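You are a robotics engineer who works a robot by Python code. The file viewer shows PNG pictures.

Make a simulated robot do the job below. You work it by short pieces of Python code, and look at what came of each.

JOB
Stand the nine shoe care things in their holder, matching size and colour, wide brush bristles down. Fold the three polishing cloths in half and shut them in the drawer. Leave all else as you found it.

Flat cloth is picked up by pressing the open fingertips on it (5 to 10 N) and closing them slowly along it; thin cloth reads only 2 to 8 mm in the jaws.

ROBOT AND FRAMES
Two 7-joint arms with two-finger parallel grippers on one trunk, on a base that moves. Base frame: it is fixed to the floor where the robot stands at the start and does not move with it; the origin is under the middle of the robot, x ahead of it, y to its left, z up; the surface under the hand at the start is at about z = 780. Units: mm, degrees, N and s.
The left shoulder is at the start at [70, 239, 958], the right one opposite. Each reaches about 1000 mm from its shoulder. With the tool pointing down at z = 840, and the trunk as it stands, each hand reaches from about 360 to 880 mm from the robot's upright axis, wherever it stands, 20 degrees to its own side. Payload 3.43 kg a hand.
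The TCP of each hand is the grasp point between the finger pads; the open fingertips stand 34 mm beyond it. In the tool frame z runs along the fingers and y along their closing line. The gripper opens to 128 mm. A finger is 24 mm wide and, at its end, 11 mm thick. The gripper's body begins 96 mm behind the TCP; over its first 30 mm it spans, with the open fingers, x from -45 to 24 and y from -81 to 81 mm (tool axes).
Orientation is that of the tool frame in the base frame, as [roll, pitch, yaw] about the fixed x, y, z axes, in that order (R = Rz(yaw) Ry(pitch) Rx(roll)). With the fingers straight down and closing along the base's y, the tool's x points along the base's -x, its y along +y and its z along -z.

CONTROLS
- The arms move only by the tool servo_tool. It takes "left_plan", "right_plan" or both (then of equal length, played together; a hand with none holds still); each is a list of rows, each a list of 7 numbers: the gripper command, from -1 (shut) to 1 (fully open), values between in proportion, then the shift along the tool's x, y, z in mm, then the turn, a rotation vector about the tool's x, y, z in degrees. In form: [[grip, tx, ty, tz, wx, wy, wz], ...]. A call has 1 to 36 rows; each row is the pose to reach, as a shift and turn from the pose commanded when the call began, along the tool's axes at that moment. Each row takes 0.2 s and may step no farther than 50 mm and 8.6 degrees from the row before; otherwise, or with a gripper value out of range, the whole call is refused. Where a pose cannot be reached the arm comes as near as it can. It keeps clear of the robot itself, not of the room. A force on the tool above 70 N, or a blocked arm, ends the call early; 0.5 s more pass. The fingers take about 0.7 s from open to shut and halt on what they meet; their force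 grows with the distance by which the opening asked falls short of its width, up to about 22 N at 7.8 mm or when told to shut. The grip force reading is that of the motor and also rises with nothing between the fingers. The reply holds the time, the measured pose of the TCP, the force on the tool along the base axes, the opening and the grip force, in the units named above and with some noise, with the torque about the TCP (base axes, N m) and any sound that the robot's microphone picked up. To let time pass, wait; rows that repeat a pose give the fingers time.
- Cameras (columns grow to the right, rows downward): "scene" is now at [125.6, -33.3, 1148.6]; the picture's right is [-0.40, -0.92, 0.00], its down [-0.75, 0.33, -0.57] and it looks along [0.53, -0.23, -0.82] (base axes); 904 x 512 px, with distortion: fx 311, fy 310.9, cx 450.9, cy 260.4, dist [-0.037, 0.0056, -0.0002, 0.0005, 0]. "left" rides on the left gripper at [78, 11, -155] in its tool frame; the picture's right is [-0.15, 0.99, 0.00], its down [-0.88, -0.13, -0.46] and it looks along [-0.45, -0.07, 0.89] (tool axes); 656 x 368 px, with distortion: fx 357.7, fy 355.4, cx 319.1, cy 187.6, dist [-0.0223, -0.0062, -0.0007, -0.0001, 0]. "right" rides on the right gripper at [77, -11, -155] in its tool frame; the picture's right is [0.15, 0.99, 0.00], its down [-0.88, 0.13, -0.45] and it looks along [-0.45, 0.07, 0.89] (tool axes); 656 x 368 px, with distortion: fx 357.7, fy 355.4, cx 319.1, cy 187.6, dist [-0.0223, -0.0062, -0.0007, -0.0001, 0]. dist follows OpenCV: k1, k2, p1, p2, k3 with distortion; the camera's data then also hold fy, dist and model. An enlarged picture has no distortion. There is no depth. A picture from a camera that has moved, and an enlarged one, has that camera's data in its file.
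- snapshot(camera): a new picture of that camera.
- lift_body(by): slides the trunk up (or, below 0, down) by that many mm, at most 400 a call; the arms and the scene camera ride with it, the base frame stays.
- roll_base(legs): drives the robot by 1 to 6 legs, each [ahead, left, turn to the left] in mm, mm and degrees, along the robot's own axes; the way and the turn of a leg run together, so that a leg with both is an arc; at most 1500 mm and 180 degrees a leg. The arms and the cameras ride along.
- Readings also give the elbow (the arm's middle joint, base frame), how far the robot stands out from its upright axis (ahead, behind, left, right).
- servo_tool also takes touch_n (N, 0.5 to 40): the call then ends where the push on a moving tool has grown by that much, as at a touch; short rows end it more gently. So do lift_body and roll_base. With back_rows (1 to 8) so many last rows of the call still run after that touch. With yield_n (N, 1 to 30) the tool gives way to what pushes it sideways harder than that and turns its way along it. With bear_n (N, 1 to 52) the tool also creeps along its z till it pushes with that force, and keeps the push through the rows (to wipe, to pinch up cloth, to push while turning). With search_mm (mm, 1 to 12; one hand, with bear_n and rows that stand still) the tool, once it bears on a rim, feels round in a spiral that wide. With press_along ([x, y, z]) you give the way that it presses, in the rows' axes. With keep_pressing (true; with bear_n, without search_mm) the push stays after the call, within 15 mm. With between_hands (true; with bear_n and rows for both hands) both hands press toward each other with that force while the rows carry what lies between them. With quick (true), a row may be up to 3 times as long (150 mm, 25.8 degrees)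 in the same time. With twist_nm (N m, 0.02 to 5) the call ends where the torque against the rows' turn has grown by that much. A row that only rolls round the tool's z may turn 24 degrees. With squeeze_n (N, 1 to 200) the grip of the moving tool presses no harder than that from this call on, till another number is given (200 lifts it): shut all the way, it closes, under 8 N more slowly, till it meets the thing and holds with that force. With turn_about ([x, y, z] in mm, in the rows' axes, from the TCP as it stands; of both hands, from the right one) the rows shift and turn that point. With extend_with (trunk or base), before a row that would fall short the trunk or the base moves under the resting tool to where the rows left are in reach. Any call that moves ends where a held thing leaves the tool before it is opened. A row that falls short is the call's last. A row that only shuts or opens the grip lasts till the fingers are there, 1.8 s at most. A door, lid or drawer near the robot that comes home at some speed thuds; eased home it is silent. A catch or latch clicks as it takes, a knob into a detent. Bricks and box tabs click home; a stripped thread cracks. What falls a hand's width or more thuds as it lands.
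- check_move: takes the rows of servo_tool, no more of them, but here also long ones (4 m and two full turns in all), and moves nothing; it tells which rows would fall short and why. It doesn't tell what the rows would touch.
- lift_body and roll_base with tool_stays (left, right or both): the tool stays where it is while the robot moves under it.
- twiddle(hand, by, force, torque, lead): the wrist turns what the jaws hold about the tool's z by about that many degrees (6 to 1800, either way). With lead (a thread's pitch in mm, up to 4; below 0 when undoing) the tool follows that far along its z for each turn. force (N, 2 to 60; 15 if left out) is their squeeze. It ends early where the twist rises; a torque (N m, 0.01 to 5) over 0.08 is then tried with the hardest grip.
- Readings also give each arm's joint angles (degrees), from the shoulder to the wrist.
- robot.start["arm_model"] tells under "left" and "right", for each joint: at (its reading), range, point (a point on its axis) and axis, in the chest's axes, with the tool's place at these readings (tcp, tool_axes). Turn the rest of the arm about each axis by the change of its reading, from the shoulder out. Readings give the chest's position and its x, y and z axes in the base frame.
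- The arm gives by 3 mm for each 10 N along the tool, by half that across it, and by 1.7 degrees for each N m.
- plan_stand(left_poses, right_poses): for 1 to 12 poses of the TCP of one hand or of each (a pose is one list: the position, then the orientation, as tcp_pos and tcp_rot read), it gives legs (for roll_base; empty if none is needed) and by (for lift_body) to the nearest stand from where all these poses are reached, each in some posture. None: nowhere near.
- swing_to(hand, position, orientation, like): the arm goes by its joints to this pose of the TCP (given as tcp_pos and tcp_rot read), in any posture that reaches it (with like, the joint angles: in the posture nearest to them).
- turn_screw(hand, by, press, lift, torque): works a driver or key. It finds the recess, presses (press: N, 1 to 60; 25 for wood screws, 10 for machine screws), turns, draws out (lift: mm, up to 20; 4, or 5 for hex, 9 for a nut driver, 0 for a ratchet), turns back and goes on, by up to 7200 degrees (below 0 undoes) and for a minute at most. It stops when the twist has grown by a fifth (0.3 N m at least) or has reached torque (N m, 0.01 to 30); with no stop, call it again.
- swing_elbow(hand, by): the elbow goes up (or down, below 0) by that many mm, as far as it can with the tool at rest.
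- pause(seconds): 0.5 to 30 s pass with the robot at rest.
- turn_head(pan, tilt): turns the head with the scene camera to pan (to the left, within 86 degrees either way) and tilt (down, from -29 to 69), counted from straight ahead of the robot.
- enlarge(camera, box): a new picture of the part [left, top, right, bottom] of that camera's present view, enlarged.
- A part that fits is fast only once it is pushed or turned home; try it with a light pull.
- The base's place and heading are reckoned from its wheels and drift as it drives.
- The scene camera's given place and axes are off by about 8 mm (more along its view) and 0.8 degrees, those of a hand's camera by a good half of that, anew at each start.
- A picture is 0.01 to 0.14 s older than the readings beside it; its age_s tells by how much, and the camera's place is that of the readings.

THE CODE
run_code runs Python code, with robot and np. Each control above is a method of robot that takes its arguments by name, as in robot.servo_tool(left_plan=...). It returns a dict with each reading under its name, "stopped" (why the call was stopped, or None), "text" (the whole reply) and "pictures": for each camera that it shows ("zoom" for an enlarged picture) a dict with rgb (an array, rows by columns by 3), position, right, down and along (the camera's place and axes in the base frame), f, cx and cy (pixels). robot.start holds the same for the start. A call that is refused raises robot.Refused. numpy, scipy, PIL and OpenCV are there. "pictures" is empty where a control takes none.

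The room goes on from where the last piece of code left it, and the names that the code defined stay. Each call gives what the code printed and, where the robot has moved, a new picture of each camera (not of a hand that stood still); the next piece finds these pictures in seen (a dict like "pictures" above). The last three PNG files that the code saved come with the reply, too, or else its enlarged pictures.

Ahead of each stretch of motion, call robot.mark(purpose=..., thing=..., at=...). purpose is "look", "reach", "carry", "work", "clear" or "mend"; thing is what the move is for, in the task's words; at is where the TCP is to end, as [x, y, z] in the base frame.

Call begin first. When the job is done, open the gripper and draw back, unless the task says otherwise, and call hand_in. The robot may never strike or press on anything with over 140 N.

Request:
begin()

```text
The code runs in /workdir/runs/start0.
time_s: 0.0
left_tcp_pos: [556.3, 19.4, 910.6]
left_tcp_rot: [180.0, -0.1, -179.9]
left_wrist_force: [0.0, 0.0, 0.0]
left_wrist_torque: [0.0, 0.0, 0.0]
left_opening: 128.0
left_finger_force: 0.1
left_joint angles: [109.9, 18.3, -87.6, 96.3, 109.7, -96.2, 79.5]
left_elbow: [462.0, 343.0, 1101.0]
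right_tcp_pos: [352.5, -385.4, 920.9]
right_tcp_rot: [179.8, 0.2, -179.9]
right_wrist_force: [0.0, 0.0, 0.0]
right_wrist_torque: [0.0, 0.0, 0.0]
right_opening: 128.0
right_finger_force: 0.1
right_joint angles: [153.9, 74.4, -122.5, 133.3, -58.6, 100.9, -122.8]
right_elbow: [148.0, -645.0, 1077.0]
trunk travel left (down, up): [-438.0, 502.0]
robot x, y, heading: [-0.1, 0.9, 0.0]
stands out: [600.0, 300.0, 400.0, 720.0]
chest position: [3.2, -1.4, 957.3]
chest axes: [[1.0, 0.0, -0.0033], [0.0, 1.0, 0.0015], [0.0033, -0.0015, 1.0]]
head pan, tilt: [-23.7, 54.7]
at 0 s; pictures: scene, right, left
```

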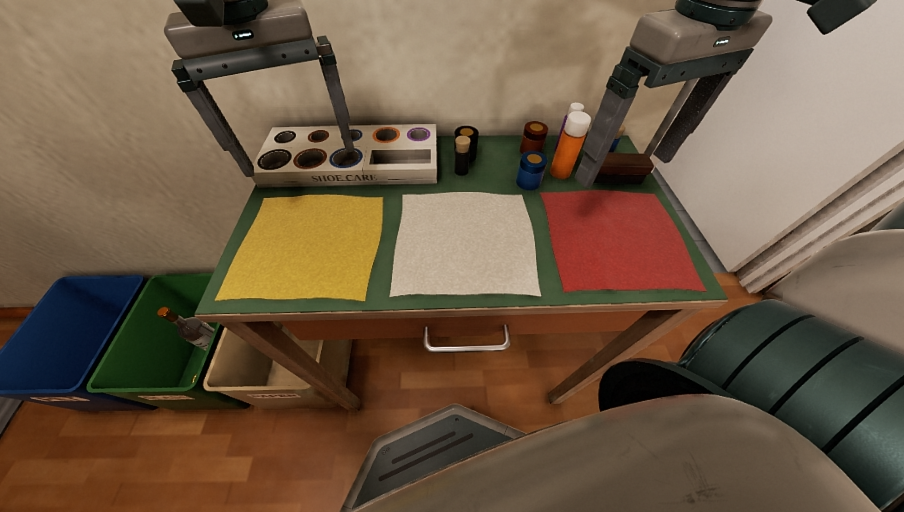

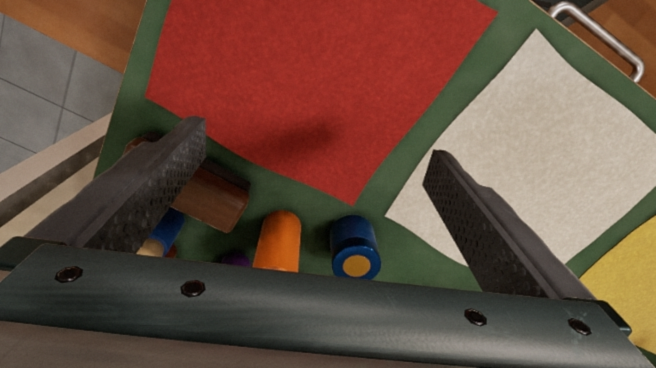

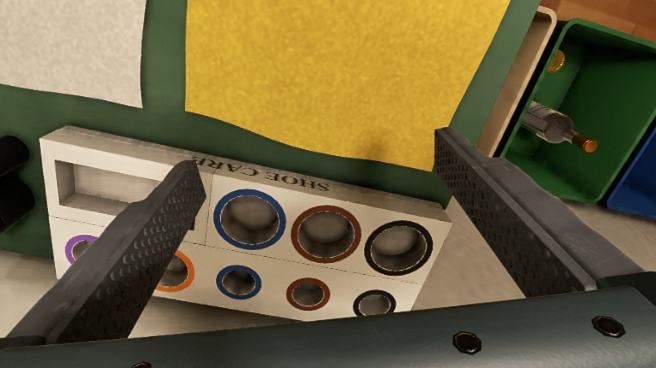

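```python
import numpy as np, cv2, pickle
from PIL import Image
st=robot.start
print(st.keys())
for k,v in st['pictures'].items():
    print(k,{a:b for a,b in v.items() if a!='rgb'})
print(st['arm_model'])
z1=robot.enlarge(camera='scene',box=[430,80,680,220])
z2=robot.enlarge(camera='scene',box=[240,95,490,215])
print({a:b for a,b in z1['pictures']['zoom'].items() if a!='rgb'}, z1['pictures']['zoom']['rgb'].shape)
```

```text
dict_keys(['stopped', 'text', 'time_s', 'left_tcp_pos', 'left_tcp_rot', 'left_wrist_force', 'left_wrist_torque', 'left_opening', 'left_finger_force', 'left_joint angles', 'left_elbow', 'right_tcp_pos', 'right_tcp_rot', 'right_wrist_force', 'right_wrist_torque', 'right_opening', 'right_finger_force', 'right_joint angles', 'right_elbow', 'trunk travel left (down, up)', 'robot x, y, heading', 'stands out', 'chest position', 'chest axes', 'head pan, tilt', 'pictures', 'arm_model'])
scene {'position': array([ 125.6,  -33.3, 1148.6]), 'right': array([-0.402 , -0.9156,  0.    ]), 'down': array([-0.7492,  0.329 , -0.5749]), 'along': array([ 0.5264, -0.2311, -0.8182]), 'f': 311.0, 'cx': 450.9, 'cy': 260.4, 'fy': 310.9, 'dist': array([-0.037 ,  0.0056, -0.0002,  0.0005,  0.    ]), 'model': 'radial', 'age_s': 0.046}
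right {'position': array([ 274.4, -397.7, 1075.8]), 'right': array([-0.1482,  0.989 ,  0.0026]), 'down': array([0.8787, 0.1304, 0.4591]), 'along': array([ 0.4537,  0.0703, -0.8883]), 'f': 357.7, 'cx': 319.1, 'cy': 187.6, 'fy': 355.4, 'dist': array([-0.0223, -0.0062, -0.0007, -0.0001,  0.    ]), 'model': 'radial', 'age_s': 0.05}
left {'position': array([ 479.2,   30.9, 1065.9]), 'right': array([0.1446, 0.9895, 0.001 ]), 'down': array([ 0.8808, -0.1292,  0.4554]), 'along': array([ 0.4508, -0.065 , -0.8903]), 'f': 357.7, 'cx': 319.1, 'cy': 187.6, 'fy': 355.4, 'dist': array([-0.0223, -0.0062, -0.0007, -0.0001,  0.    ]), 'model': 'radial', 'age_s': 0.027}
{'left': {'at': [109.87, 18.32, -87.59, 96.29, 109.68, -96.24, 79.55], 'range': [[-66.0, 170.0], [-23.0, 147.0], [-147.0, 147.0], [2.0, 144.0], [-164.0, 164.0], [-115.0, 115.0], [-172.0, 172.0]], 'point': [[66.8, 164.7, 0.3], [66.8, 240.9, 0.2], [181.4, 281.3, 42.0], [458.0, 344.8, 144.4], [507.4, 246.4, 167.6], [548.9, 22.7, 193.2], [549.2, 22.6, 138.2]], 'axis': [[0.0, -1.0, 0.0015], [-0.3431, 0.0014, 0.9393], [-0.8917, -0.3148, -0.3252], [0.3552, -0.0414, -0.9339], [-0.1811, 0.977, -0.1122], [-0.9831, -0.1828, -0.0052], [-0.0057, 0.0024, 1.0]], 'slides': [False, False, False, False, False, False, False], 'tcp': [550.2, 22.2, -42.8], 'tool_axes': [[-1.0, -0.0014, -0.0057], [-0.0014, 1.0, -0.0024], [0.0057, -0.0024, -1.0]]}, 'right': {'at': [153.86, 74.38, -122.45, 133.33, -58.65, 100.87, -122.79], 'range': [[-66.0, 170.0], [-23.0, 147.0], [-147.0, 147.0], [2.0, 144.0], [-164.0, 164.0], [-115.0, 115.0], [-172.0, 172.0]], 'point': [[66.8, -161.9, 0.8], [66.8, -238.0, 0.9], [82.0, -361.7, 32.2], [144.6, -643.0, 121.4], [223.2, -571.7, 159.2], [344.2, -382.5, 203.4], [344.7, -382.6, 148.4]], 'axis': [[0.0, -1.0, 0.0015], [0.8992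, -0.0007, -0.4376], [0.1178, -0.9627, 0.2435], [-0.5326, 0.1457, 0.8337], [0.5288, 0.8265, 0.1934], [-0.8415, 0.5402, -0.0079], [0.0093, -0.0002, -1.0]], 'slides': [False, False, False, False, False, False, False], 'tcp': [346.4, -382.6, -32.6], 'tool_axes': [[-1.0, -0.0016, -0.0093], [-0.0016, 1.0, -0.0002], [0.0093, -0.0002, -1.0]]}}
{'position': array([ 125.6,  -33.3, 1148.6]), 'right': array([-0.402 , -0.9156,  0.    ]), 'down': array([-0.7492,  0.329 , -0.5749]), 'along': array([ 0.5264, -0.2311, -0.8182]), 'f': 1094.3, 'cx': 74.5, 'cy': 654.3, 'age_s': 0.046} (513, 904, 3)
at 0 s; pictures: 002_zoom.png, 003_zoom.png
```

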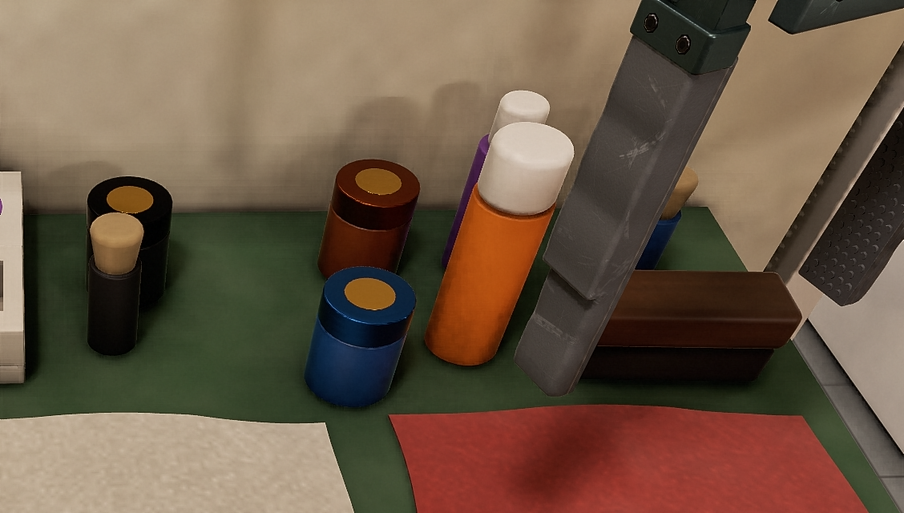

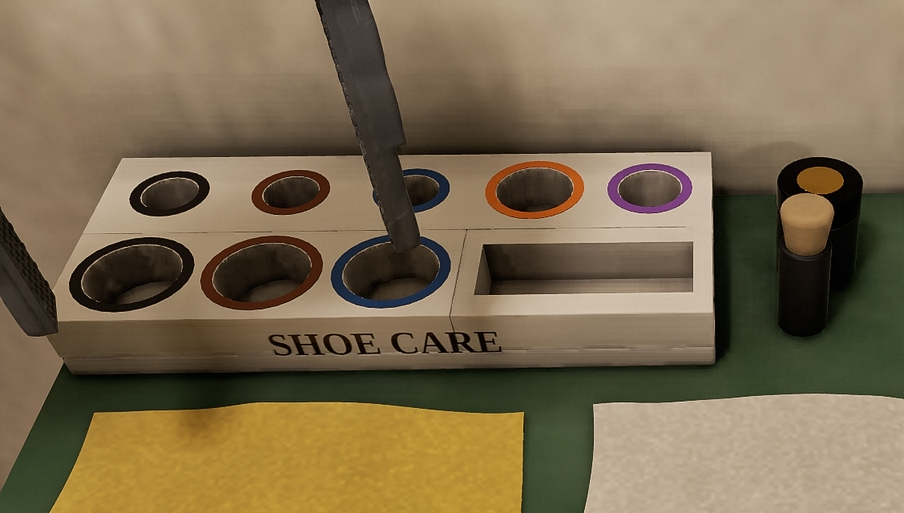

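```python
from scipy.spatial.transform import Rotation as Rot
np.set_printoptions(precision=1,suppress=True,linewidth=160)
def ray(c,u,v):
    fy=c.get('fy',c['f'])
    if 'dist' in c and c['dist'] is not None:
        K=np.array([[c['f'],0,c['cx']],[0,fy,c['cy']],[0,0,1.]])
        x,y=cv2.undistortPointsIter(np.array([[[u,v]]],float),K,np.array(c['dist'],float),None,None,(3,50,1e-9))[0,0]
    else:
        x,y=(u-c['cx'])/c['f'],(v-c['cy'])/fy
    d=np.array(c['right'])*x+np.array(c['down'])*y+np.array(c['along'])
    return np.array(c['position'],float),d/np.linalg.norm(d)
def hit(c,u,v,z):
    o,d=ray(c,u,v); return o+d*(z-o[2])/d[2]
def proj(c,P):
    P=np.atleast_2d(np.array(P,float))-c['position']
    x=P@c['right']/(P@c['along']); y=P@c['down']/(P@c['along'])
    if 'dist' in c:
        k1,k2,p1,p2,k3=c['dist']; r2=x*x+y*y; k=1+k1*r2+k2*r2**2+k3*r2**3
        x,y=x*k+2*p1*x*y+p2*(r2+2*x*x), y*k+p1*(r2+2*y*y)+2*p2*x*y
    return np.stack([c['f']*x+c['cx'],c.get('fy',c['f'])*y+c['cy']],1)
def tri(*obs):
    A=np.zeros((3,3));b=np.zeros(3);R=[]
    for c,u,v in obs:
        o,d=ray(c,u,v);M=np.eye(3)-np.outer(d,d);A+=M;b+=M@o;R.append((o,M))
    p=np.linalg.solve(A,b)
    return p,[float(np.linalg.norm(M@(p-o))) for o,M in R]
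S0=st['pictures']['scene'];L0=st['pictures']['left'];R0=st['pictures']['right']
Z1=z1['pictures']['zoom'];Z2=z2['pictures']['zoom']
for n,p in dict(tFL=(196,315),tFR=(728,300),tBR=(628,136),yFL=(215,300),yFR=(365,301),yBR=(383,197),yBL=(264,198),wFL=(390,296),wFR=(541,296),wBR=(522,195),wBL=(403,195),rFL=(563,291),rFR=(706,290),rBR=(655,194),rBL=(541,193)).items():
    print(n,hit(S0,*p,780))
print(tri((S0,403,195),(L0,142,107)),tri((S0,383,197),(L0,185,111)),tri((S0,522,195),(R0,385,216)),tri((S0,541,296),(R0,537,29)))
za=robot.enlarge(camera='right',box=[90,110,410,290])['pictures']['zoom']
zb=robot.enlarge(camera='left',box=[0,100,240,310])['pictures']['zoom']
zc=robot.enlarge(camera='left',box=[190,150,470,330])['pictures']['zoom']
```

```text
tFL [417.3 206.  780. ]
tFR [ 150.5 -456.4  780. ]
tBR [ 503.1 -597.6  780. ]
yFL [431.2 182.1 780. ]
yFR [348.2  -6.1 780. ]
yBR [529.6 -84.7 780. ]
yBL [611.5 103.7 780. ]
wFL [342.1 -39.  780. ]
wFR [ 260.4 -224.8  780. ]
wBR [ 438.9 -303.3  780. ]
wBL [ 520.4 -117.4  780. ]
rFL [ 254.8 -256.6  780. ]
rFR [ 174.5 -441.1  780. ]
rBR [ 349.3 -518.6  780. ]
rBL [ 430.1 -336.   780. ]
(array([ 530.5, -121.8,  772.7]), [2.9015921732257097, 2.9015921732257333]) (array([539.4, -88. , 772.6]), [2.4053727656046853, 2.405372765604618]) (array([ 445.6, -306.3,  776.6]), [3.0107298475144155, 3.0107298475143525]) (array([ 263.5, -227.1,  775. ]), [1.240006187141622, 1.2400061871416717])
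at 0 s; pictures: 004_zoom.png, 005_zoom.png, 006_zoom.png
```

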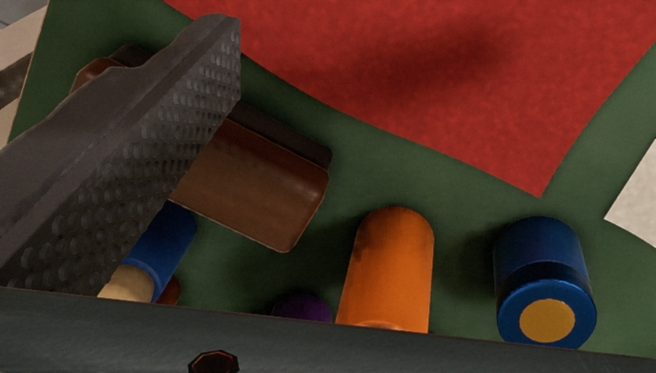

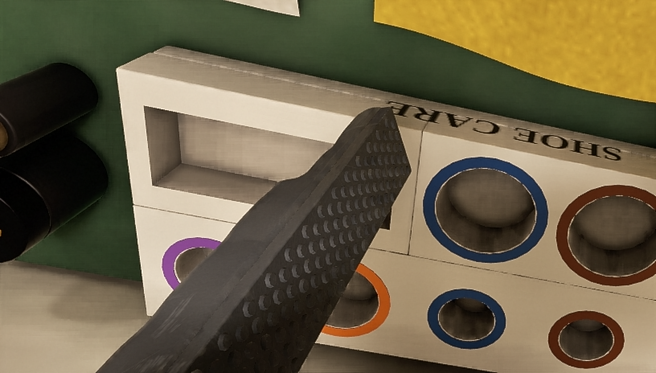

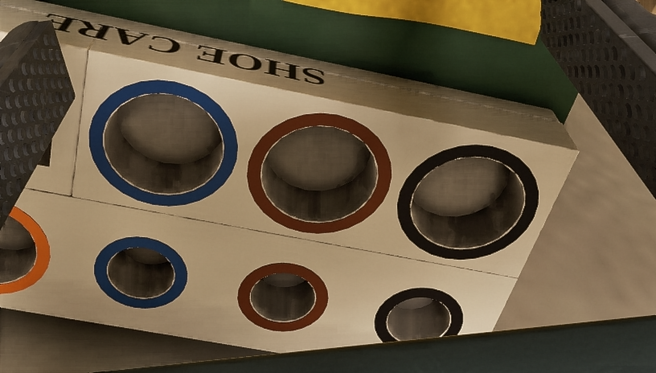

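```python
def T_of(r,h):
    R=Rot.from_euler('xyz',r[h+'_tcp_rot'],degrees=True).as_matrix(); return np.array(r[h+'_tcp_pos'],float),R
def zoom(cam,box):
    return robot.enlarge(camera=cam,box=[int(b) for b in box])['pictures']['zoom']
def draw(c,pts,col=(0,255,0),img=None,r=2):
    im=(c['rgb'] if img is None else img).copy()
    for q in proj(c,pts):
        if np.all(np.abs(q)<5000): cv2.circle(im,(int(round(q[0]*16)),int(round(q[1]*16))),r*16,col,1,cv2.LINE_AA,4)
    return im
def save(im,n): Image.fromarray(im).save(n)
def tips(r,h):
    p,R=T_of(r,h);o=r[h+'_opening']/2
    return np.array([p+R@np.array([x,s*(o+t),34]) for s in(-1,1) for x in(-12,12) for t in(0,11)])
a=zoom('scene',[210,95,390,195]); save(draw(a,tips(st,'left')),'a.png')
b=zoom('scene',[545,105,715,200]); save(draw(b,tips(st,'right')),'b.png')
c=zoom('right',[140,80,500,230]); save(draw(c,tips(st,'right')),'c.png')
```

```text
at 0 s; pictures: a.png, b.png, c.png
```

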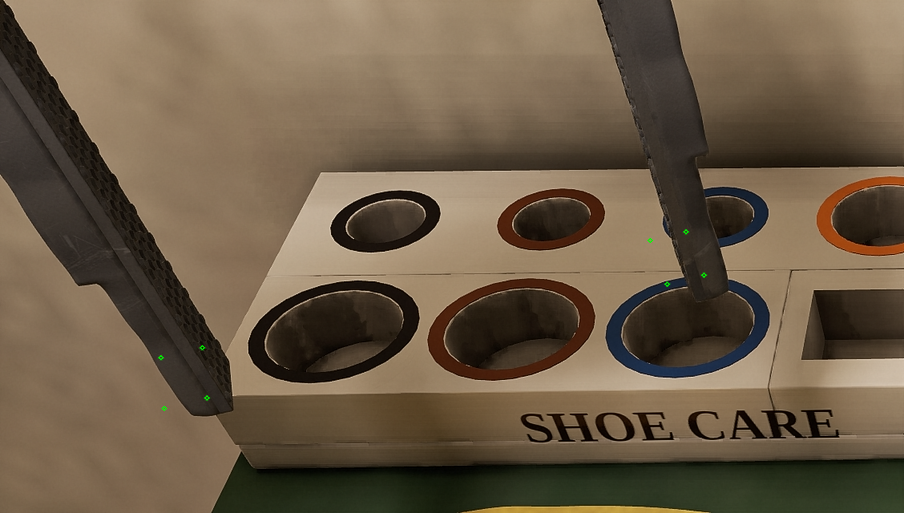

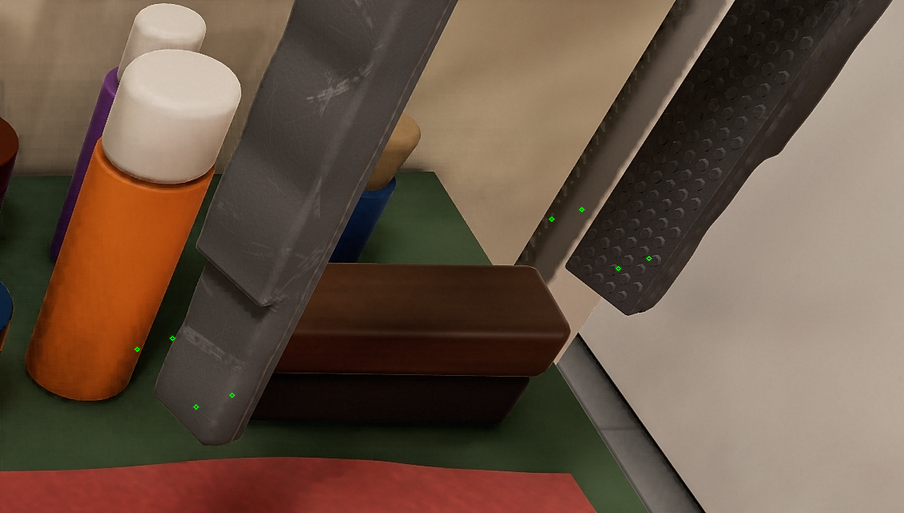

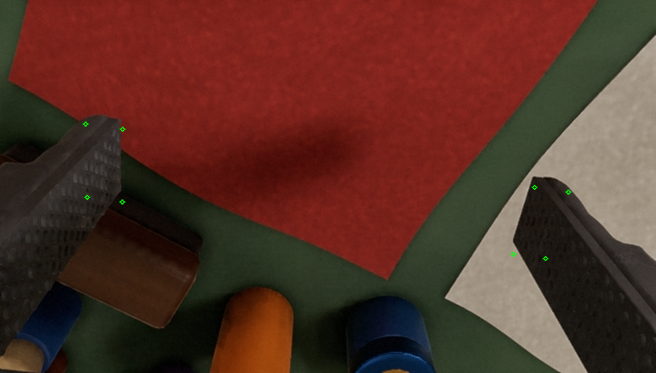

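```python
def grid(ims,n,cols=2):
    h=max(i.shape[0] for i in ims);w=max(i.shape[1] for i in ims)
    rows=(len(ims)+cols-1)//cols
    G=np.zeros((rows*h,cols*w,3),np.uint8)
    for k,i in enumerate(ims): G[k//cols*h:k//cols*h+i.shape[0],k%cols*w:k%cols*w+i.shape[1]]=i
    save(G,n)
Za=a;Zb=b
f1=zoom('right',[145,100,265,168]);f2=zoom('right',[380,135,500,203])
f3=zoom('left',[140,145,260,213]);f4=zoom('left',[385,115,505,183])
grid([draw(f1,tips(st,'right')),draw(f2,tips(st,'right')),draw(f3,tips(st,'left')),draw(f4,tips(st,'left'))],'a.png')
print(f1['rgb'].shape,f1['f'])
s1=zoom('scene',[190,180,420,320]);save(s1['rgb'],'b.png')
s2=zoom('scene',[500,175,740,315]);save(s2['rgb'],'c.png')
```

```text
(373, 656, 3) 1934.7
at 0 s; pictures: a.png, b.png, c.png
```

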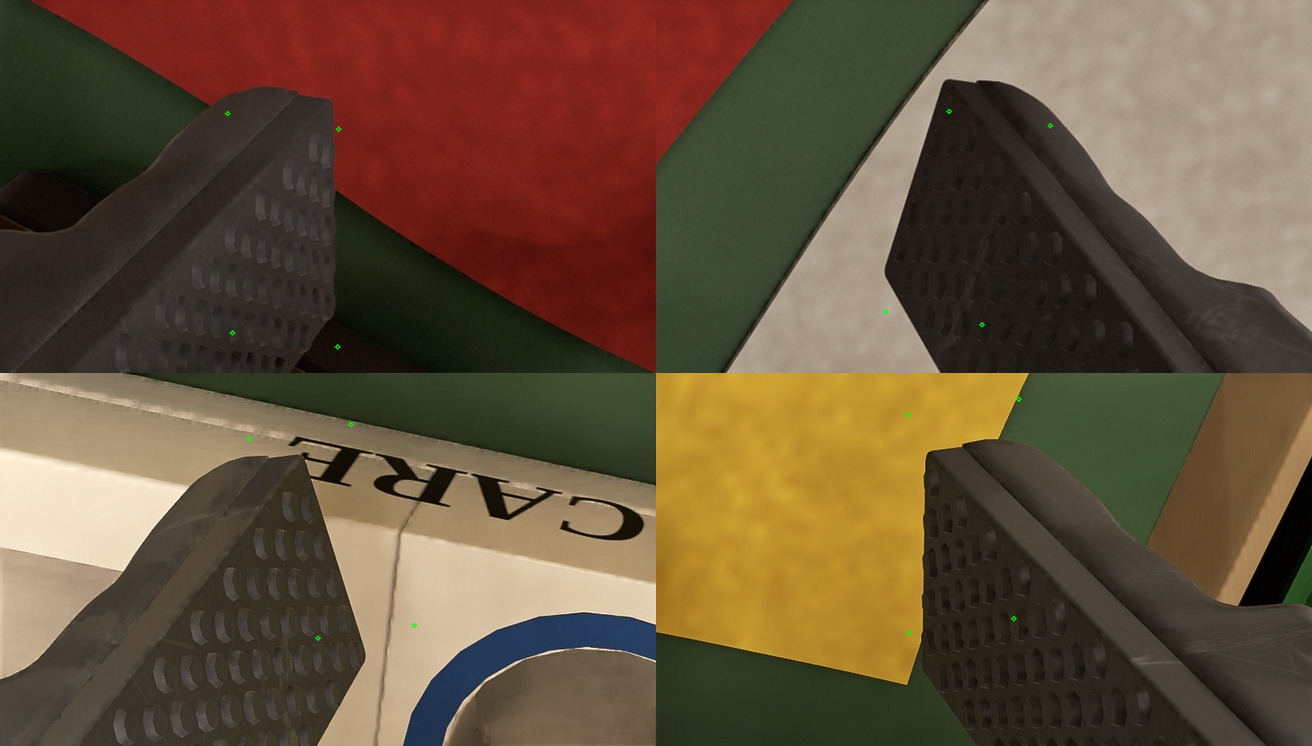

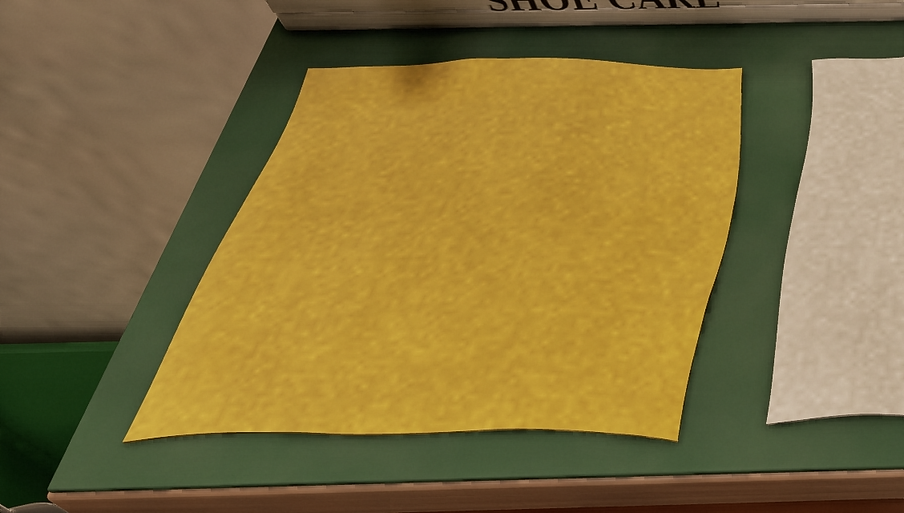

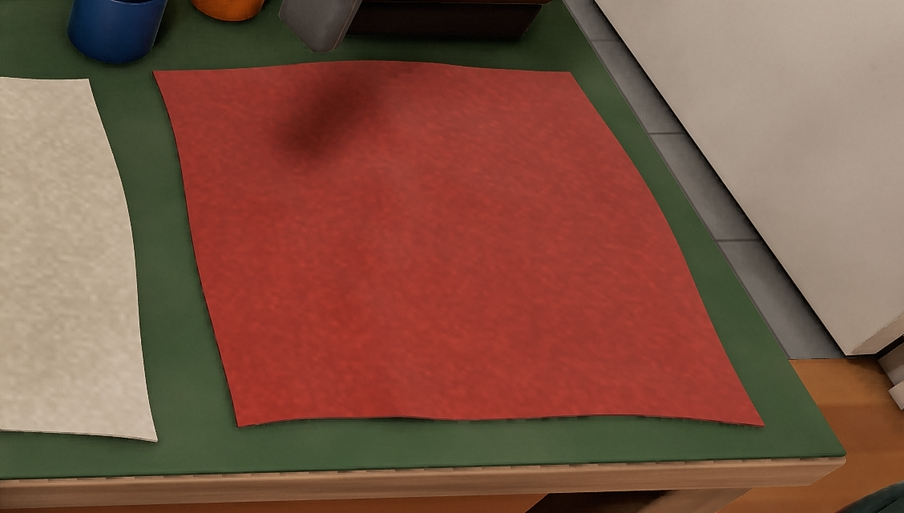

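```python
from scipy.optimize import least_squares
def tag(c,name): c['cam']=name; return c
for c_ in (S0,Z1,Z2,Za,Zb,s1,s2): tag(c_,'scene')
for c_ in (L0,zb,zc,f3,f4): tag(c_,'left')
for c_ in (R0,za,f1,f2): tag(c_,'right')
CAL={k:np.zeros(6) for k in('scene','left','right')}
def corr(c,cal=None):
    k=(cal or CAL)[c['cam']]
    B=np.stack([c['right'],c['down'],c['along']],1).astype(float)
    U,_,Vt=np.linalg.svd(B);B=U@Vt
    B2=B@Rot.from_rotvec(np.radians(k[3:])).as_matrix()
    d=dict(c);d['position']=np.array(c['position'])+B@k[:3];d['right'],d['down'],d['along']=B2.T
    return d
OBS={
'hFR':[(Z2,713,313),(zb,117,69)],
'hBR':[(Z2,711,152),(zb,147,316)],
'sFR':[(Z2,693,292),(zb,144,106)],
'sBR':[(Z2,693,242),(zb,152,186)],
'sBL':[(Z2,483,244),(zb,390,230),(Za,814,290)],
'yBR':[(s1,742,68),(zb,374,22)],
'yBL':[(s1,308,69),(f4,251,311)],
'wBL':[(s1,813,59),(zb,299,16)],
'wBR':[(s2,89,79),(za,604,219)],
'rBL':[(s2,153,71),(za,541,197)],
'rBR':[(s2,570,72),(R0,146,97)],
'wFR':[(s2,157,441),(R0,537,29)],
'rFL':[(s2,238,426),(R0,497,12)],
'jblue':[(Z1,370,293),(za,547,320)],
}
TIP=[(f1,st,'right',1,-1,332,100),(f1,st,'right',-1,-1,336,314),(f2,st,'right',1,1,289,80),(f2,st,'right',-1,1,229,272),
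(f3,st,'left',1,-1,302,82),(f3,st,'left',-1,-1,365,285),(f4,st,'left',1,1,271,78),(f4,st,'left',-1,1,266,287),
(Za,st,'left',1,1,233,409),(Za,st,'left',-1,1,229,356),(Za,st,'left',1,-1,694,302),(Zb,st,'right',1,-1,630,315),(Zb,st,'right',-1,-1,566,267)]
PLANE={'h':['hFR','hBR','sFR','sBR','sBL'],'c':['yBR','yBL','wBL','wBR','rBL','rBR','wFR','rFL']}
def BA(verbose=True):
    global CAL,PT
    names=list(OBS)
    x0=np.concatenate([CAL['scene'],CAL['left'],CAL['right'],[11.5,34,0]]+[tri(*[(corr(c),u,v) for c,u,v in OBS[n]])[0] for n in names])
    def res(x,show=False):
        cal=dict(scene=x[:6],left=x[6:12],right=x[12:18]);w,zt,dy=x[18:21];P=dict(zip(names,x[21:].reshape(-1,3)))
        cache={}
        def cc(c):
            if id(c) not in cache: cache[id(c)]=corr(c,cal)
            return cache[id(c)]
        r=[x[:3]/6,x[3:6]/.6,x[6:9]/3.5,x[9:12]/.4,x[12:15]/3.5,x[15:18]/.4,[(w-12)/1,(zt-34)/.5,dy/.5]]
        def e(c,p,u,v,s,n):
            d=np.dot(p-c['position'],c['along']);q=(proj(c,p)[0]-[u,v])*d/c['f']
            if show and np.abs(q).max()>0.7: print('  res',n,c['cam'],q)
            return q/np.hypot(s,0.7*d/c['f'])
        for n in names:
            for c,u,v in OBS[n]: r.append(e(cc(c),P[n],u,v,0.5,n))
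        for c,rd,h,sx,sy,u,v in TIP:
            p,R=T_of(rd,h);r.append(e(cc(c),p+R@[sx*w,sy*(rd[h+'_opening']/2+dy),zt],u,v,0.9 if c['cam']=='scene' else 0.35,'tip'+h))
        for k,l in PLANE.items():
            z=np.array([P[n][2] for n in l]);r.append((z-z.mean())/(0.4 if k=='h' else 1.2))
        return np.concatenate(r)
    s=least_squares(res,x0,loss='soft_l1',f_scale=2);x=s.x
    CAL=dict(scene=x[:6],left=x[6:12],right=x[12:18]);PT=dict(zip(names,x[21:].reshape(-1,3)))
    if verbose:
        res(x,True);print('cost',s.cost,len(s.fun),x[18:21])
        for k in CAL: print(k,np.round(CAL[k],2).tolist())
        for n in names: print(n,PT[n])
BA()
```

```text
res tipleft scene [-0.2  1. ]
cost 14.142570777841122 118 [11.6 34.   0.6]
scene [-4.74, -7.01, -3.95, -0.06, 0.11, -0.92]
left [-0.23, -3.15, 8.39, 0.22, 0.54, -0.34]
right [0.52, 2.89, -1.8, -0.22, -0.09, 0.27]
hFR [ 535.4 -179.1  812.8]
hBR [ 662.  -228.1  813. ]
sFR [ 552.8 -175.7  813. ]
sBR [ 590.2 -190.2  813. ]
sBL [628.5 -90.9 813. ]
yBR [537.9 -80.9 781. ]
yBL [617.4 110.3 780.2]
wBL [ 530.8 -113.9  780.9]
wBR [ 451.8 -305.5  781. ]
rBL [ 444.5 -337.8  780.8]
rBR [ 365.3 -528.7  781. ]
wFR [ 268.1 -227.3  781.1]
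rFL [ 261.9 -261.2  779.7]
jblue [ 477.  -333.4  831.1]
at 0 s; pictures: none, as the robot has not moved
```

```python
def H(c,u,v,z): return hit(corr(c),u,v,z)
def PJ(c,P): return proj(corr(c),P)
from scipy.ndimage import map_coordinates, gaussian_filter
def circ(x,y,z,r,n=72,a0=0,a1=360):
    a=np.radians(np.linspace(a0,a1,n,endpoint=False));return np.stack([x+r*np.cos(a),y+r*np.sin(a),np.full(n,z)],1)
def ringfit(c,x,y,z,r,win=4):
    g=gaussian_filter(c['rgb'].astype(float).mean(2),0.7);cc=corr(c)
    for it in range(3):
        pts=[]
        for a in np.radians(np.arange(0,360,5)):
            rr=np.linspace(r-win,r+win,61);P=np.stack([x+rr*np.cos(a),y+rr*np.sin(a),np.full(61,z)],1);q=proj(cc,P)
            if q.min()<1 or q[:,0].max()>g.shape[1]-2 or q[:,1].max()>g.shape[0]-2: continue
            d=np.gradient(map_coordinates(g,[q[:,1],q[:,0]],order=1));k=np.argmax(d)
            if d[k]>1.5 and 0<k<60: pts.append(P[k,:2])
        pts=np.array(pts)
        s=least_squares(lambda p:np.hypot(*(pts-p[:2]).T)-p[2],[x,y,r],loss='cauchy',f_scale=.3);x,y,r=s.x;win=2.5
    return np.array([x,y,r]),int((np.abs(s.fun)<.5).sum())
ini=dict(Jblack=(131,273,28),Jbrown=(262,272,28),Jblue=(391,271,28),Dblack=(170,193,19),Dbrown=(291,192,19),Dblue=(413,190,19),orange=(535,189,25),purple=(650,188,21))
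RING={}
for n,(u,v,r) in ini.items():
    p=H(Z2,u,v,813);o,k=ringfit(Z2,p[0],p[1],813,r,5);out=[(o,k)]
    for c_ in (zc,zb):
        try: out.append(ringfit(c_,*o[:2],813,o[2],3))
        except Exception as e: pass
    RING[n]=o;print(n,out)
im=Z2['rgb']
for n,o in RING.items():
    im=draw(corr(Z2),circ(o[0],o[1],813,o[2],24),img=im,r=1);im=draw(corr(Z2),circ(o[0],o[1],813,o[2]-5.5,24),img=im,r=1,col=(255,0,0))
save(im,'a.png')
for n,(c_,u,v) in dict(tFL=(s1,49,491),tFR=(s2,846,455),tBR=(Z1,709,207),tB=(Z1,250,212),tL=(s1,277,19),hbFR=(Z2,716,362),hbFL=(Za,256,468)).items(): print(n,H(c_,u,v,780))
print('hBL',H(Z2,122,158,813),'hFL',H(zc,578,151,813),'sFL',H(Z2,474,295,813))
```

```text
Jblack [(array([670.7,  74.3,  29.2]), 68), (array([670.1,  73.6,  28.9]), 72)]
Jbrown [(array([648.2,  15.4,  29.2]), 70), (array([647.5,  14.9,  29. ]), 72), (array([647.4,  14.8,  28.9]), 50)]
Jblue [(array([625.6, -43.5,  29.2]), 64), (array([624.9, -43.8,  29. ]), 72), (array([624.8, -43.9,  29. ]), 72)]
Dblack [(array([733.5,  50.3,  20.2]), 67), (array([732.1,  49.4,  19.9]), 49)]
Dbrown [(array([710.8,  -8.6,  20.3]), 68), (array([709.6,  -9.3,  20. ]), 72), (array([709.6,  -9.3,  20. ]), 68)]
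Dblue [(array([688.3, -67.5,  20.2]), 46), (array([687.1, -67.9,  20.1]), 71), (array([687. , -67.9,  20.1]), 72)]
orange [(array([ 665. , -128.2,   26.3]), 70), (array([ 663.6, -128.6,   26.2]), 28), (array([ 663.2, -129.1,   26.6]), 35)]
purple [(array([ 643.2, -185.3,   22.7]), 67), (array([ 643. , -185. ,   23.9]), 23)]
tFL [422.1 212.4 780. ]
tFR [ 160.4 -470.5  780. ]
tBR [ 525.6 -612.2  780. ]
tB [ 623.9 -356.2  780. ]
tL [660.2 122.2 780. ]
hbFR [ 537.2 -180.7  780. ]
hbFL [649.7 117.4 780. ]
hBL [776.5  70.5 813. ] hFL [650.2 118.  813. ] sFL [590.9 -76.6 813. ]
at 0 s; pictures: a.png
```

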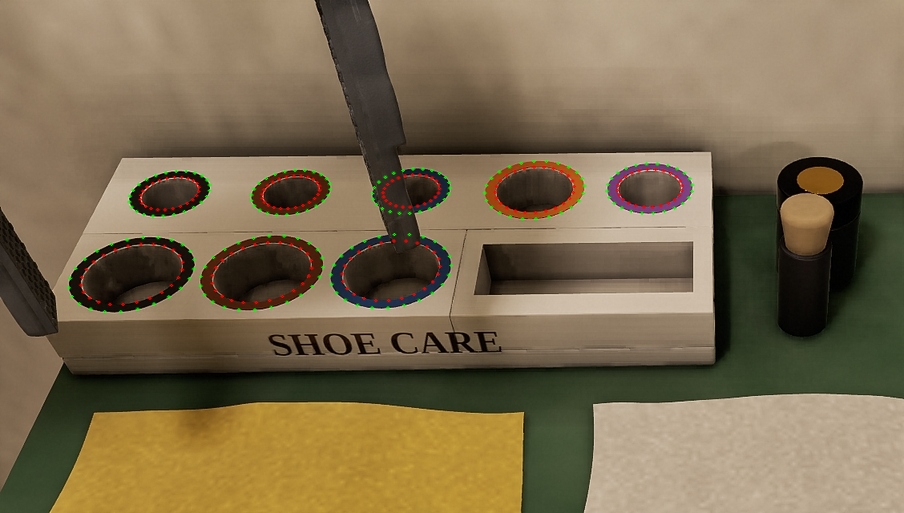

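```python
YAW=-21.0
Rt=Rot.from_euler('z',YAW,degrees=True).as_matrix()
def W(u,v,z): return Rt@np.array([u,v,z],float)
def TB(p): return Rt.T@np.array(p,float)
for n,o in RING.items(): print(n,TB([o[0],o[1],813]),o[2])
for n in PT: print(n,TB(PT[n]))
i1=zoom('scene',[400,110,555,198]); i2=zoom('scene',[490,95,660,197]);tag(i1,'scene');tag(i2,'scene')
w1=tag(zoom('scene',[0,230,230,360]),'scene');w2=tag(zoom('scene',[620,120,904,300]),'scene')
save(i1['rgb'],'a.png');save(i2['rgb'],'b.png');grid([w1['rgb'],w2['rgb']],'c.png',1)
```

```text
Jblack [599.6 309.8 813. ] 29.175008126158556
Jbrown [599.6 246.7 813. ] 29.239357481411723
Jblue [599.7 183.6 813. ] 29.206892992190053
Dblack [666.7 309.8 813. ] 20.185765332350076
Dbrown [666.7 246.7 813. ] 20.250737140751525
Dblue [666.8 183.7 813. ] 20.199836583916873
orange [666.8 118.6 813. ] 26.29890804094595
purple [666.9  57.5 813. ] 22.727894056260705
hFR [564.   24.7 812.8]
hBR [699.8  24.2 813. ]
sFR [579.   34.1 813. ]
sBR [619.1  33.9 813. ]
sBL [619.4 140.4 813. ]
yBR [531.1 117.2 781. ]
yBL [536.8 324.2 780.2]
wBL [536.4  83.8 780.9]
wBR [ 531.3 -123.3  781. ]
rBL [ 536.  -156.   780.8]
rBR [ 530.5 -362.7  781. ]
wFR [ 331.7 -116.1  781.1]
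rFL [ 338.1 -150.   779.7]
jblue [ 564.8 -140.4  831.1]
at 0 s; pictures: a.png, b.png, c.png
```

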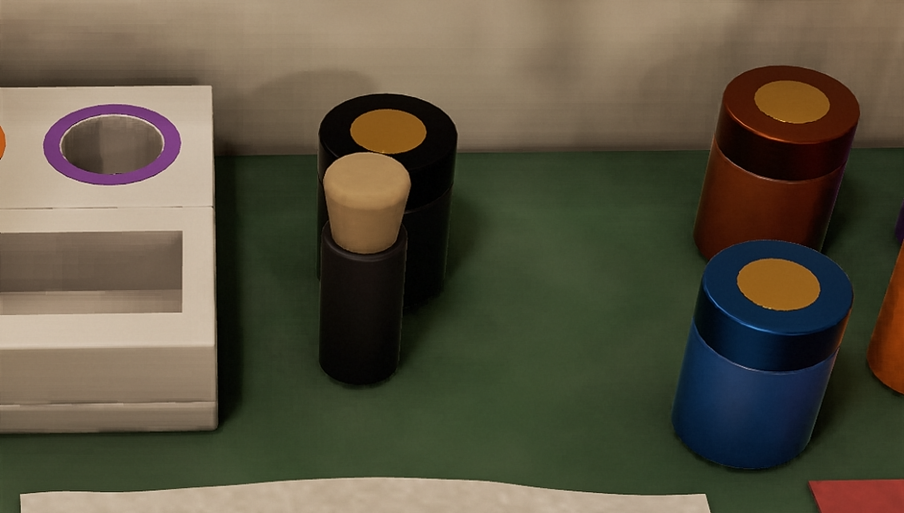

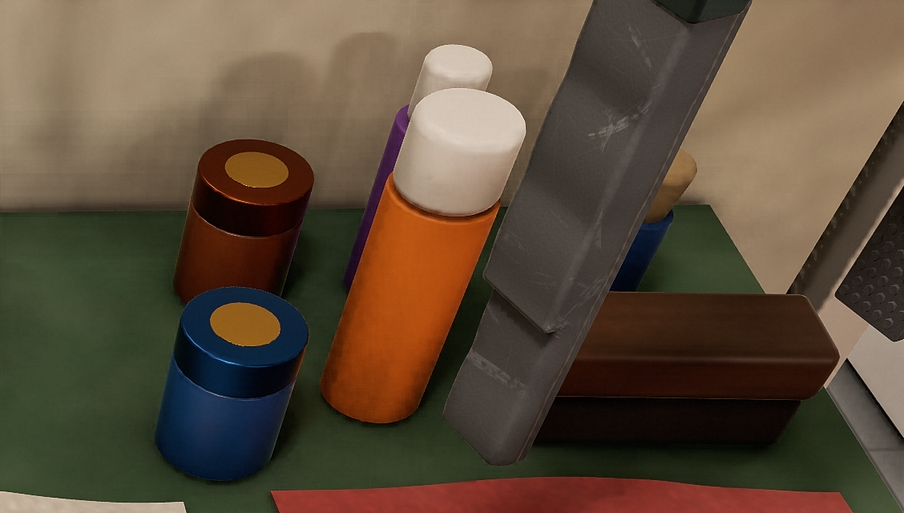

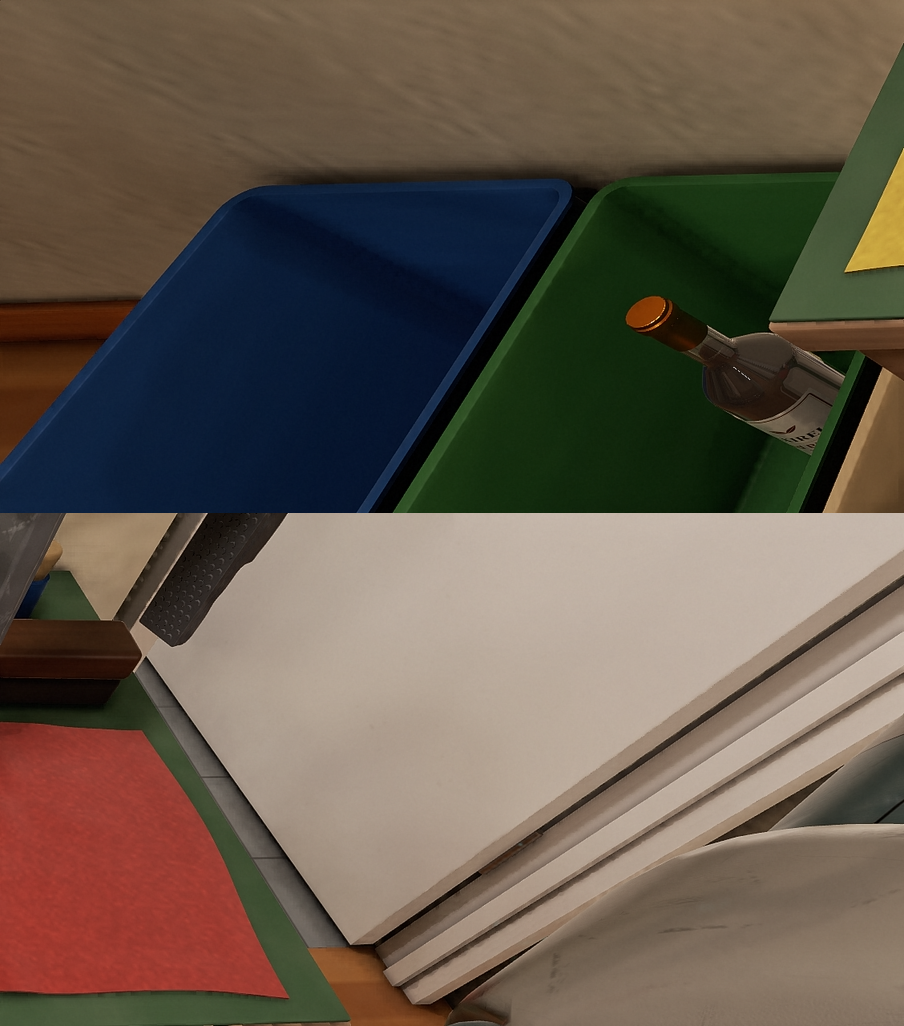

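```python
print('skirt floor',TB(H(w1,0,341,0)),TB(H(w1,100,338,0)),'door frame',TB(H(w2,415,1004-513,0)),TB(H(w2,355,945-513,0)),TB(H(w2,147,656-513,0)),TB(H(w2,310,947-513,0)))
def cdist(c,uv,x,y,z,r):
    p=H(c,*uv,z);return np.hypot(p[0]-x,p[1]-y)-r
def sdist(c,uv,x,y,r):
    o,d=ray(corr(c),*uv);n=np.array([-d[1],d[0]]);n/=np.linalg.norm(n);return abs(n@(np.array([x,y])-o[:2]))-r
def cyl(c,bottom,sides,top=None,rt=None,zb=780.5,h0=830,ini=None):
    p=H(c,*bottom[0],zb) if ini is None else ini
    def f(q):
        r=[cdist(c,b,q[0],q[1],zb,q[2]-.4) for b in bottom]+[sdist(c,s,*q[:3]) for s in sides]
        if top: r+=[cdist(c,t,q[0],q[1],q[3],q[4]) for t in top]
        else: r+=[q[3]-h0,q[4]-q[2]]
        return r
    s=least_squares(f,[p[0]+12,p[1]-5,15,h0,15]);print(TB([s.x[0],s.x[1],s.x[3]]),'r',s.x[2].round(1),'rt',s.x[4].round(1),'res',np.abs(s.fun).max().round(2));return s.x
IT={}
IT['Jblue']=cyl(i1,[(755,469),(710,460),(795,455)],[(675,400),(685,345),(834,365),(817,420)],[(737,283),(820,287),(778,258),(780,310)])
IT['Dblack']=cyl(i1,[(360,386),(335,380),(385,380)],[(319,350),(320,260),(406,260),(400,345)],[(367,152),(324,180),(411,180),(340,158),(395,158)],h0=850)
IT['orange']=cyl(i2,[(378,423),(340,412),(408,415)],[(324,368),(380,205),(492,222),(425,392)],[(465,88),(430,96),(505,97),(526,125)],h0=890)
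for n,c_,uv in [('Jblack',i1,(388,131)),('Jbrown',i1,(792,102)),('Jblue',i1,(779,284))]:
    print(n,TB(H(c_,*uv,831)), TB(H(c_,*uv,IT['Jblue'][3])))
print('blue lid r',[sdist(i1,s,*IT['Jblue'][:2],0) for s in [(698,290),(693,318),(854,302),(846,333)]])
```

```text
skirt floor [ 703.3 1868.     0. ] [ 703.6 1762.3    0. ] door frame [  729.  -1331.8     0. ] [  841.3 -1298.9     0. ] [ 1590.1 -1266.6     0. ] [  839.6 -1221.1     0. ]
[ 564.1 -140.   831.8] r 22.0 rt 12.1 res 0.5
[596.1 -21.5 846.4] r 13.0 rt 12.8 res 0.28
[ 590.6 -205.2  891. ] r 18.7 rt 16.3 res 0.58
Jblack [643.8 -31.3 831. ] [642.6 -31.2 831.8]
Jbrown [ 657.5 -162.4  831. ] [ 656.2 -162.   831.8]
Jblue [ 565.  -140.5  831. ] [ 563.9 -140.1  831.8]
blue lid r [np.float64(22.215347206740965), np.float64(21.7843451328918), np.float64(22.0387391350054), np.float64(22.558246119881158)]
at 0 s; pictures: none, as the robot has not moved
```

```python
from scipy.optimize import brentq
o=RING['Jblue'];print('floor',[round(brentq(lambda z:cdist(zc,uv,624.9,-43.8,z,23.5),775,800),1) for uv in [(168,164),(145,159)]])
o=RING['Jbrown'];print('floor',[round(brentq(lambda z:cdist(zc,uv,647.5,14.9,z,23.5),775,800),1) for uv in [(315,189)]])
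print('slot floor',brentq(lambda z:TB(H(i1,100,291,z))[0]-619.2,770,810))
print('dauber body top',brentq(lambda z:cdist(i1,(363,262),*IT['Dblack'][:2],z,13),800,838))
print('jar lid low',brentq(lambda z:cdist(i1,(775,371),*IT['Jblue'][:2],z,22),790,825))
print('orange body top',brentq(lambda z:cdist(i2,(450,219),*IT['orange'][:2],z,18.7),830,880))
print('purple cap',[TB(H(i2,458,62,z)) for z in (870,880,890)], 'purple foot',TB(H(i2,346,283,780)))
from scipy.interpolate import CubicSpline, PchipInterpolator
from scipy.spatial.transform import Slerp
def ORI(tilt=0,yaw=0,side=0):
    t=np.radians(tilt);M=np.array([[-np.cos(t),0,np.sin(t)],[0,1,0],[-np.sin(t),0,-np.cos(t)]])
    return Rt@Rot.from_euler('x',side,degrees=True).as_matrix()@Rot.from_euler('z',yaw,degrees=True).as_matrix()@M
LAST=dict(st);GRIP={'left':128.,'right':128.}
def g2c(mm): return float(np.clip(mm/64-1,-1,1))
def upd(r):
    LAST.update({k:v for k,v in r.items() if k not in('pictures',)});return r
def pose(h): return T_of(LAST,h)
def show(r,hs=('left','right')):
    print('t',r['time_s'],'stopped:',r['stopped'])
    for h in hs:
        p,R=T_of(r,h);print(' ',h,'TB',TB(p),'tip',TB(p+34*R[:,2]),'z',(Rt.T@R[:,2]).round(3).tolist(),'F',TB(r[h+'_wrist_force']),'open',r[h+'_opening'],'gf',r[h+'_finger_force'],'elb',TB(r[h+'_elbow']))
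def path(h,wps,step=42,astep=7,n=None,rnd=25,ease=True):
    """wps: (pos base, R or None, opening or None); corners rounded; gives dense->rows of (p,R,g)"""
    p0,R0_=pose(h);P=[p0];Rs=[R0_];G=[GRIP[h]]
    for w in wps:
        P.append(np.array(w[0],float));Rs.append(w[1] if len(w)>1 and w[1] is not None else Rs[-1]);G.append(w[2] if len(w)>2 and w[2] is not None else G[-1])
    P=np.array(P);RR=Rot.from_matrix(np.array(Rs))
    seg=[max(np.linalg.norm(P[i+1]-P[i]),np.degrees((RR[i].inv()*RR[i+1]).magnitude())*step/astep,1e-3) for i in range(len(P)-1)]
    s=np.concatenate([[0],np.cumsum(seg)]);L=s[-1]
    def pos(t):
        for i in range(1,len(P)-1):
            r=min(rnd,seg[i-1]*.5,seg[i]*.5)
            if r>0 and abs(t-s[i])<r:
                a=P[i]+(P[i-1]-P[i])*r/seg[i-1];b=P[i]+(P[i+1]-P[i])*r/seg[i];k=(t-s[i]+r)/(2*r)
                return (1-k)**2*a+2*k*(1-k)*P[i]+k*k*b
        return np.array([np.interp(t,s,P[:,j]) for j in range(3)])
    if n is None: n=max(1,int(np.ceil(L/step+(1.6 if ease else 0))))
    w=np.ones(n)
    if ease and n>=4: w[0]=.45;w[1]=.9;w[-2]=.75;w[-1]=.3
    elif ease and n==3: w[:]=[.7,1,.5]
    ts=np.minimum(np.cumsum(w)/w.sum()*L,L);sl=Slerp(s,RR)
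    return [(pos(t),sl(t).as_matrix(),float(np.interp(t,s,G))) for t in ts]
def rows(h,pl):
    p0,R0_=pose(h)
    return [[g2c(g)]+(R0_.T@(p-p0)).round(2).tolist()+np.degrees(Rot.from_matrix(R0_.T@R).as_rotvec()).round(3).tolist() for p,R,g in pl]
def run(quiet=False,**kw):
    a={};hs=[]
    for h in('left','right'):
        if h in kw: pl=kw.pop(h);a[h+'_plan']=rows(h,pl);hs.append((h,pl[-1][2]))
    r=upd(robot.servo_tool(**a,**kw))
    for h,g in hs: GRIP[h]=g
    if not quiet: show(r,[h for h,_ in hs])
    return r
def go(h,wps,pk={},**kw): return run(**{h:path(h,wps,**pk)},**kw)
def chk(h,wps):
    r=robot.check_move(**{h+'_plan':rows(h,path(h,wps))});print(r['text'][:600])
def tcp_for(u,v,ztip,R,zc=None):
    """TCP so that the pad's centre line meets the upright axis (u,v) 10 mm above the lowest finger corner, which is at ztip"""
    tilt=np.arccos(-R[2,2]);zt=ztip+12*np.sin(tilt);k=10/np.cos(tilt)
    return W(u,v,zt+10)-R[:,2]*(34-k)
R12=ORI(12)
chk('left',[(tcp_for(596,-21.5,862,R12),R12,46),(tcp_for(596,-21.5,808,R12),),(tcp_for(596,-21.5,860,R12),),(tcp_for(666.7,309.8,860,R12),),(tcp_for(666.7,309.8,815,R12),)])
chk('right',[(tcp_for(564,-140,862,R12),R12,46),(tcp_for(564,-140,808,R12),),(tcp_for(596,-21.5,860,R12),),(tcp_for(666.7,246.8,860,R12),),(tcp_for(666.7,246.8,815,R12),)])
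```

```text
floor [791.1, 792.6]
floor [789.3]
slot floor 790.9854085698353
Traceback (most recent call last):
  File "code9", line 6, in <module>
    print('dauber body top',brentq(lambda z:cdist(i1,(363,262),*IT['Dblack'][:2],z,13),800,838))
                            ~~~~~~^^^^^^^^^^^^^^^^^^^^^^^^^^^^^^^^^^^^^^^^^^^^^^^^^^^^^^^^^^^^^
ValueError: f(a) and f(b) must have different signs
at 0 s; pictures: none, as the robot has not moved
```

```python
def zfront(c,uv,x,y,r):
    o,d=ray(corr(c),*uv);q=o[:2]-[x,y];a=d[:2]@d[:2];b=q@d[:2];t=(-b-np.sqrt(max(b*b-a*(q@q-r*r),0)))/a;return o[2]+t*d[2]
print('dauber body top',zfront(i1,(363,262),*IT['Dblack'][:2],13))
print('jar lid low',zfront(i1,(775,371),*IT['Jblue'][:2],22))
print('orange body top',zfront(i2,(450,219),*IT['orange'][:2],18.7))
print('purple cap',[TB(H(i2,458,62,z)) for z in (870,880,890)], 'purple foot',TB(H(i2,346,283,780)))
from scipy.interpolate import CubicSpline, PchipInterpolator
from scipy.spatial.transform import Slerp
def ORI(tilt=0,yaw=0,side=0):
    t=np.radians(tilt);M=np.array([[-np.cos(t),0,np.sin(t)],[0,1,0],[-np.sin(t),0,-np.cos(t)]])
    return Rt@Rot.from_euler('x',side,degrees=True).as_matrix()@Rot.from_euler('z',yaw,degrees=True).as_matrix()@M
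LAST=dict(st);GRIP={'left':128.,'right':128.}
def g2c(mm): return float(np.clip(mm/64-1,-1,1))
def upd(r):
    LAST.update({k:v for k,v in r.items() if k not in('pictures',)});return r
def pose(h): return T_of(LAST,h)
def show(r,hs=('left','right')):
    print('t',r['time_s'],'stopped:',r['stopped'])
    for h in hs:
        p,R=T_of(r,h);print(' ',h,'TB',TB(p),'tip',TB(p+34*R[:,2]),'z',(Rt.T@R[:,2]).round(3).tolist(),'F',TB(r[h+'_wrist_force']),'open',r[h+'_opening'],'gf',r[h+'_finger_force'],'elb',TB(r[h+'_elbow']))
def path(h,wps,step=42,astep=7,n=None,rnd=25,ease=True):
    p0,R0_=pose(h);P=[p0];Rs=[R0_];G=[GRIP[h]]
    for w in wps:
        P.append(np.array(w[0],float));Rs.append(w[1] if len(w)>1 and w[1] is not None else Rs[-1]);G.append(w[2] if len(w)>2 and w[2] is not None else G[-1])
    P=np.array(P);RR=Rot.from_matrix(np.array(Rs))
    seg=[max(np.linalg.norm(P[i+1]-P[i]),np.degrees((RR[i].inv()*RR[i+1]).magnitude())*step/astep,1e-3) for i in range(len(P)-1)]
    s=np.concatenate([[0],np.cumsum(seg)]);L=s[-1]
    def pos(t):
        for i in range(1,len(P)-1):
            r=min(rnd,seg[i-1]*.5,seg[i]*.5)
            if r>0 and abs(t-s[i])<r:
                a=P[i]+(P[i-1]-P[i])*r/seg[i-1];b=P[i]+(P[i+1]-P[i])*r/seg[i];k=(t-s[i]+r)/(2*r)
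                return (1-k)**2*a+2*k*(1-k)*P[i]+k*k*b
        return np.array([np.interp(t,s,P[:,j]) for j in range(3)])
    if n is None: n=max(1,int(np.ceil(L/step+(1.6 if ease else 0))))
    w=np.ones(n)
    if ease and n>=4: w[0]=.45;w[1]=.9;w[-2]=.75;w[-1]=.3
    elif ease and n==3: w[:]=[.7,1,.5]
    ts=np.minimum(np.cumsum(w)/w.sum()*L,L);sl=Slerp(s,RR)
    return [(pos(t),sl(t).as_matrix(),float(np.interp(t,s,G))) for t in ts]
def rows(h,pl):
    p0,R0_=pose(h)
    return [[g2c(g)]+(R0_.T@(p-p0)).round(2).tolist()+np.degrees(Rot.from_matrix(R0_.T@R).as_rotvec()).round(3).tolist() for p,R,g in pl]
def run(quiet=False,**kw):
    a={};hs=[]
    for h in('left','right'):
        if h in kw: pl=kw.pop(h);a[h+'_plan']=rows(h,pl);hs.append((h,pl[-1][2]))
    r=upd(robot.servo_tool(**a,**kw))
    for h,g in hs: GRIP[h]=g
    if not quiet: show(r,[h for h,_ in hs])
    return r
def go(h,wps,pk={},**kw): return run(**{h:path(h,wps,**pk)},**kw)
def chk(h,wps):
    r=robot.check_move(**{h+'_plan':rows(h,path(h,wps))});print(r['text'][:600])
def tcp_for(u,v,ztip,R):
    tilt=np.arccos(-R[2,2]);zt=ztip+12*np.sin(tilt);k=10/np.cos(tilt)
    return W(u,v,zt+10)-R[:,2]*(34-k)
R12=ORI(12)
chk('left',[(tcp_for(596,-21.5,862,R12),R12,46),(tcp_for(596,-21.5,808,R12),),(tcp_for(596,-21.5,860,R12),),(tcp_for(666.7,309.8,860,R12),),(tcp_for(666.7,309.8,815,R12),)])
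chk('right',[(tcp_for(564,-140,862,R12),R12,46),(tcp_for(564,-140,808,R12),),(tcp_for(596,-21.5,860,R12),),(tcp_for(666.7,246.8,860,R12),),(tcp_for(666.7,246.8,815,R12),)])
```

```text
dauber body top 827.0187453577989
jar lid low 818.150399688778
orange body top 865.6809647141935
purple cap [array([ 661.4, -227.2,  870. ]), array([ 642.9, -218.6,  880. ]), array([ 624.4, -210. ,  890. ])] purple foot [ 658.6 -211.7  780. ]
every row is in reach
every row is in reach
at 0 s; pictures: scene
```

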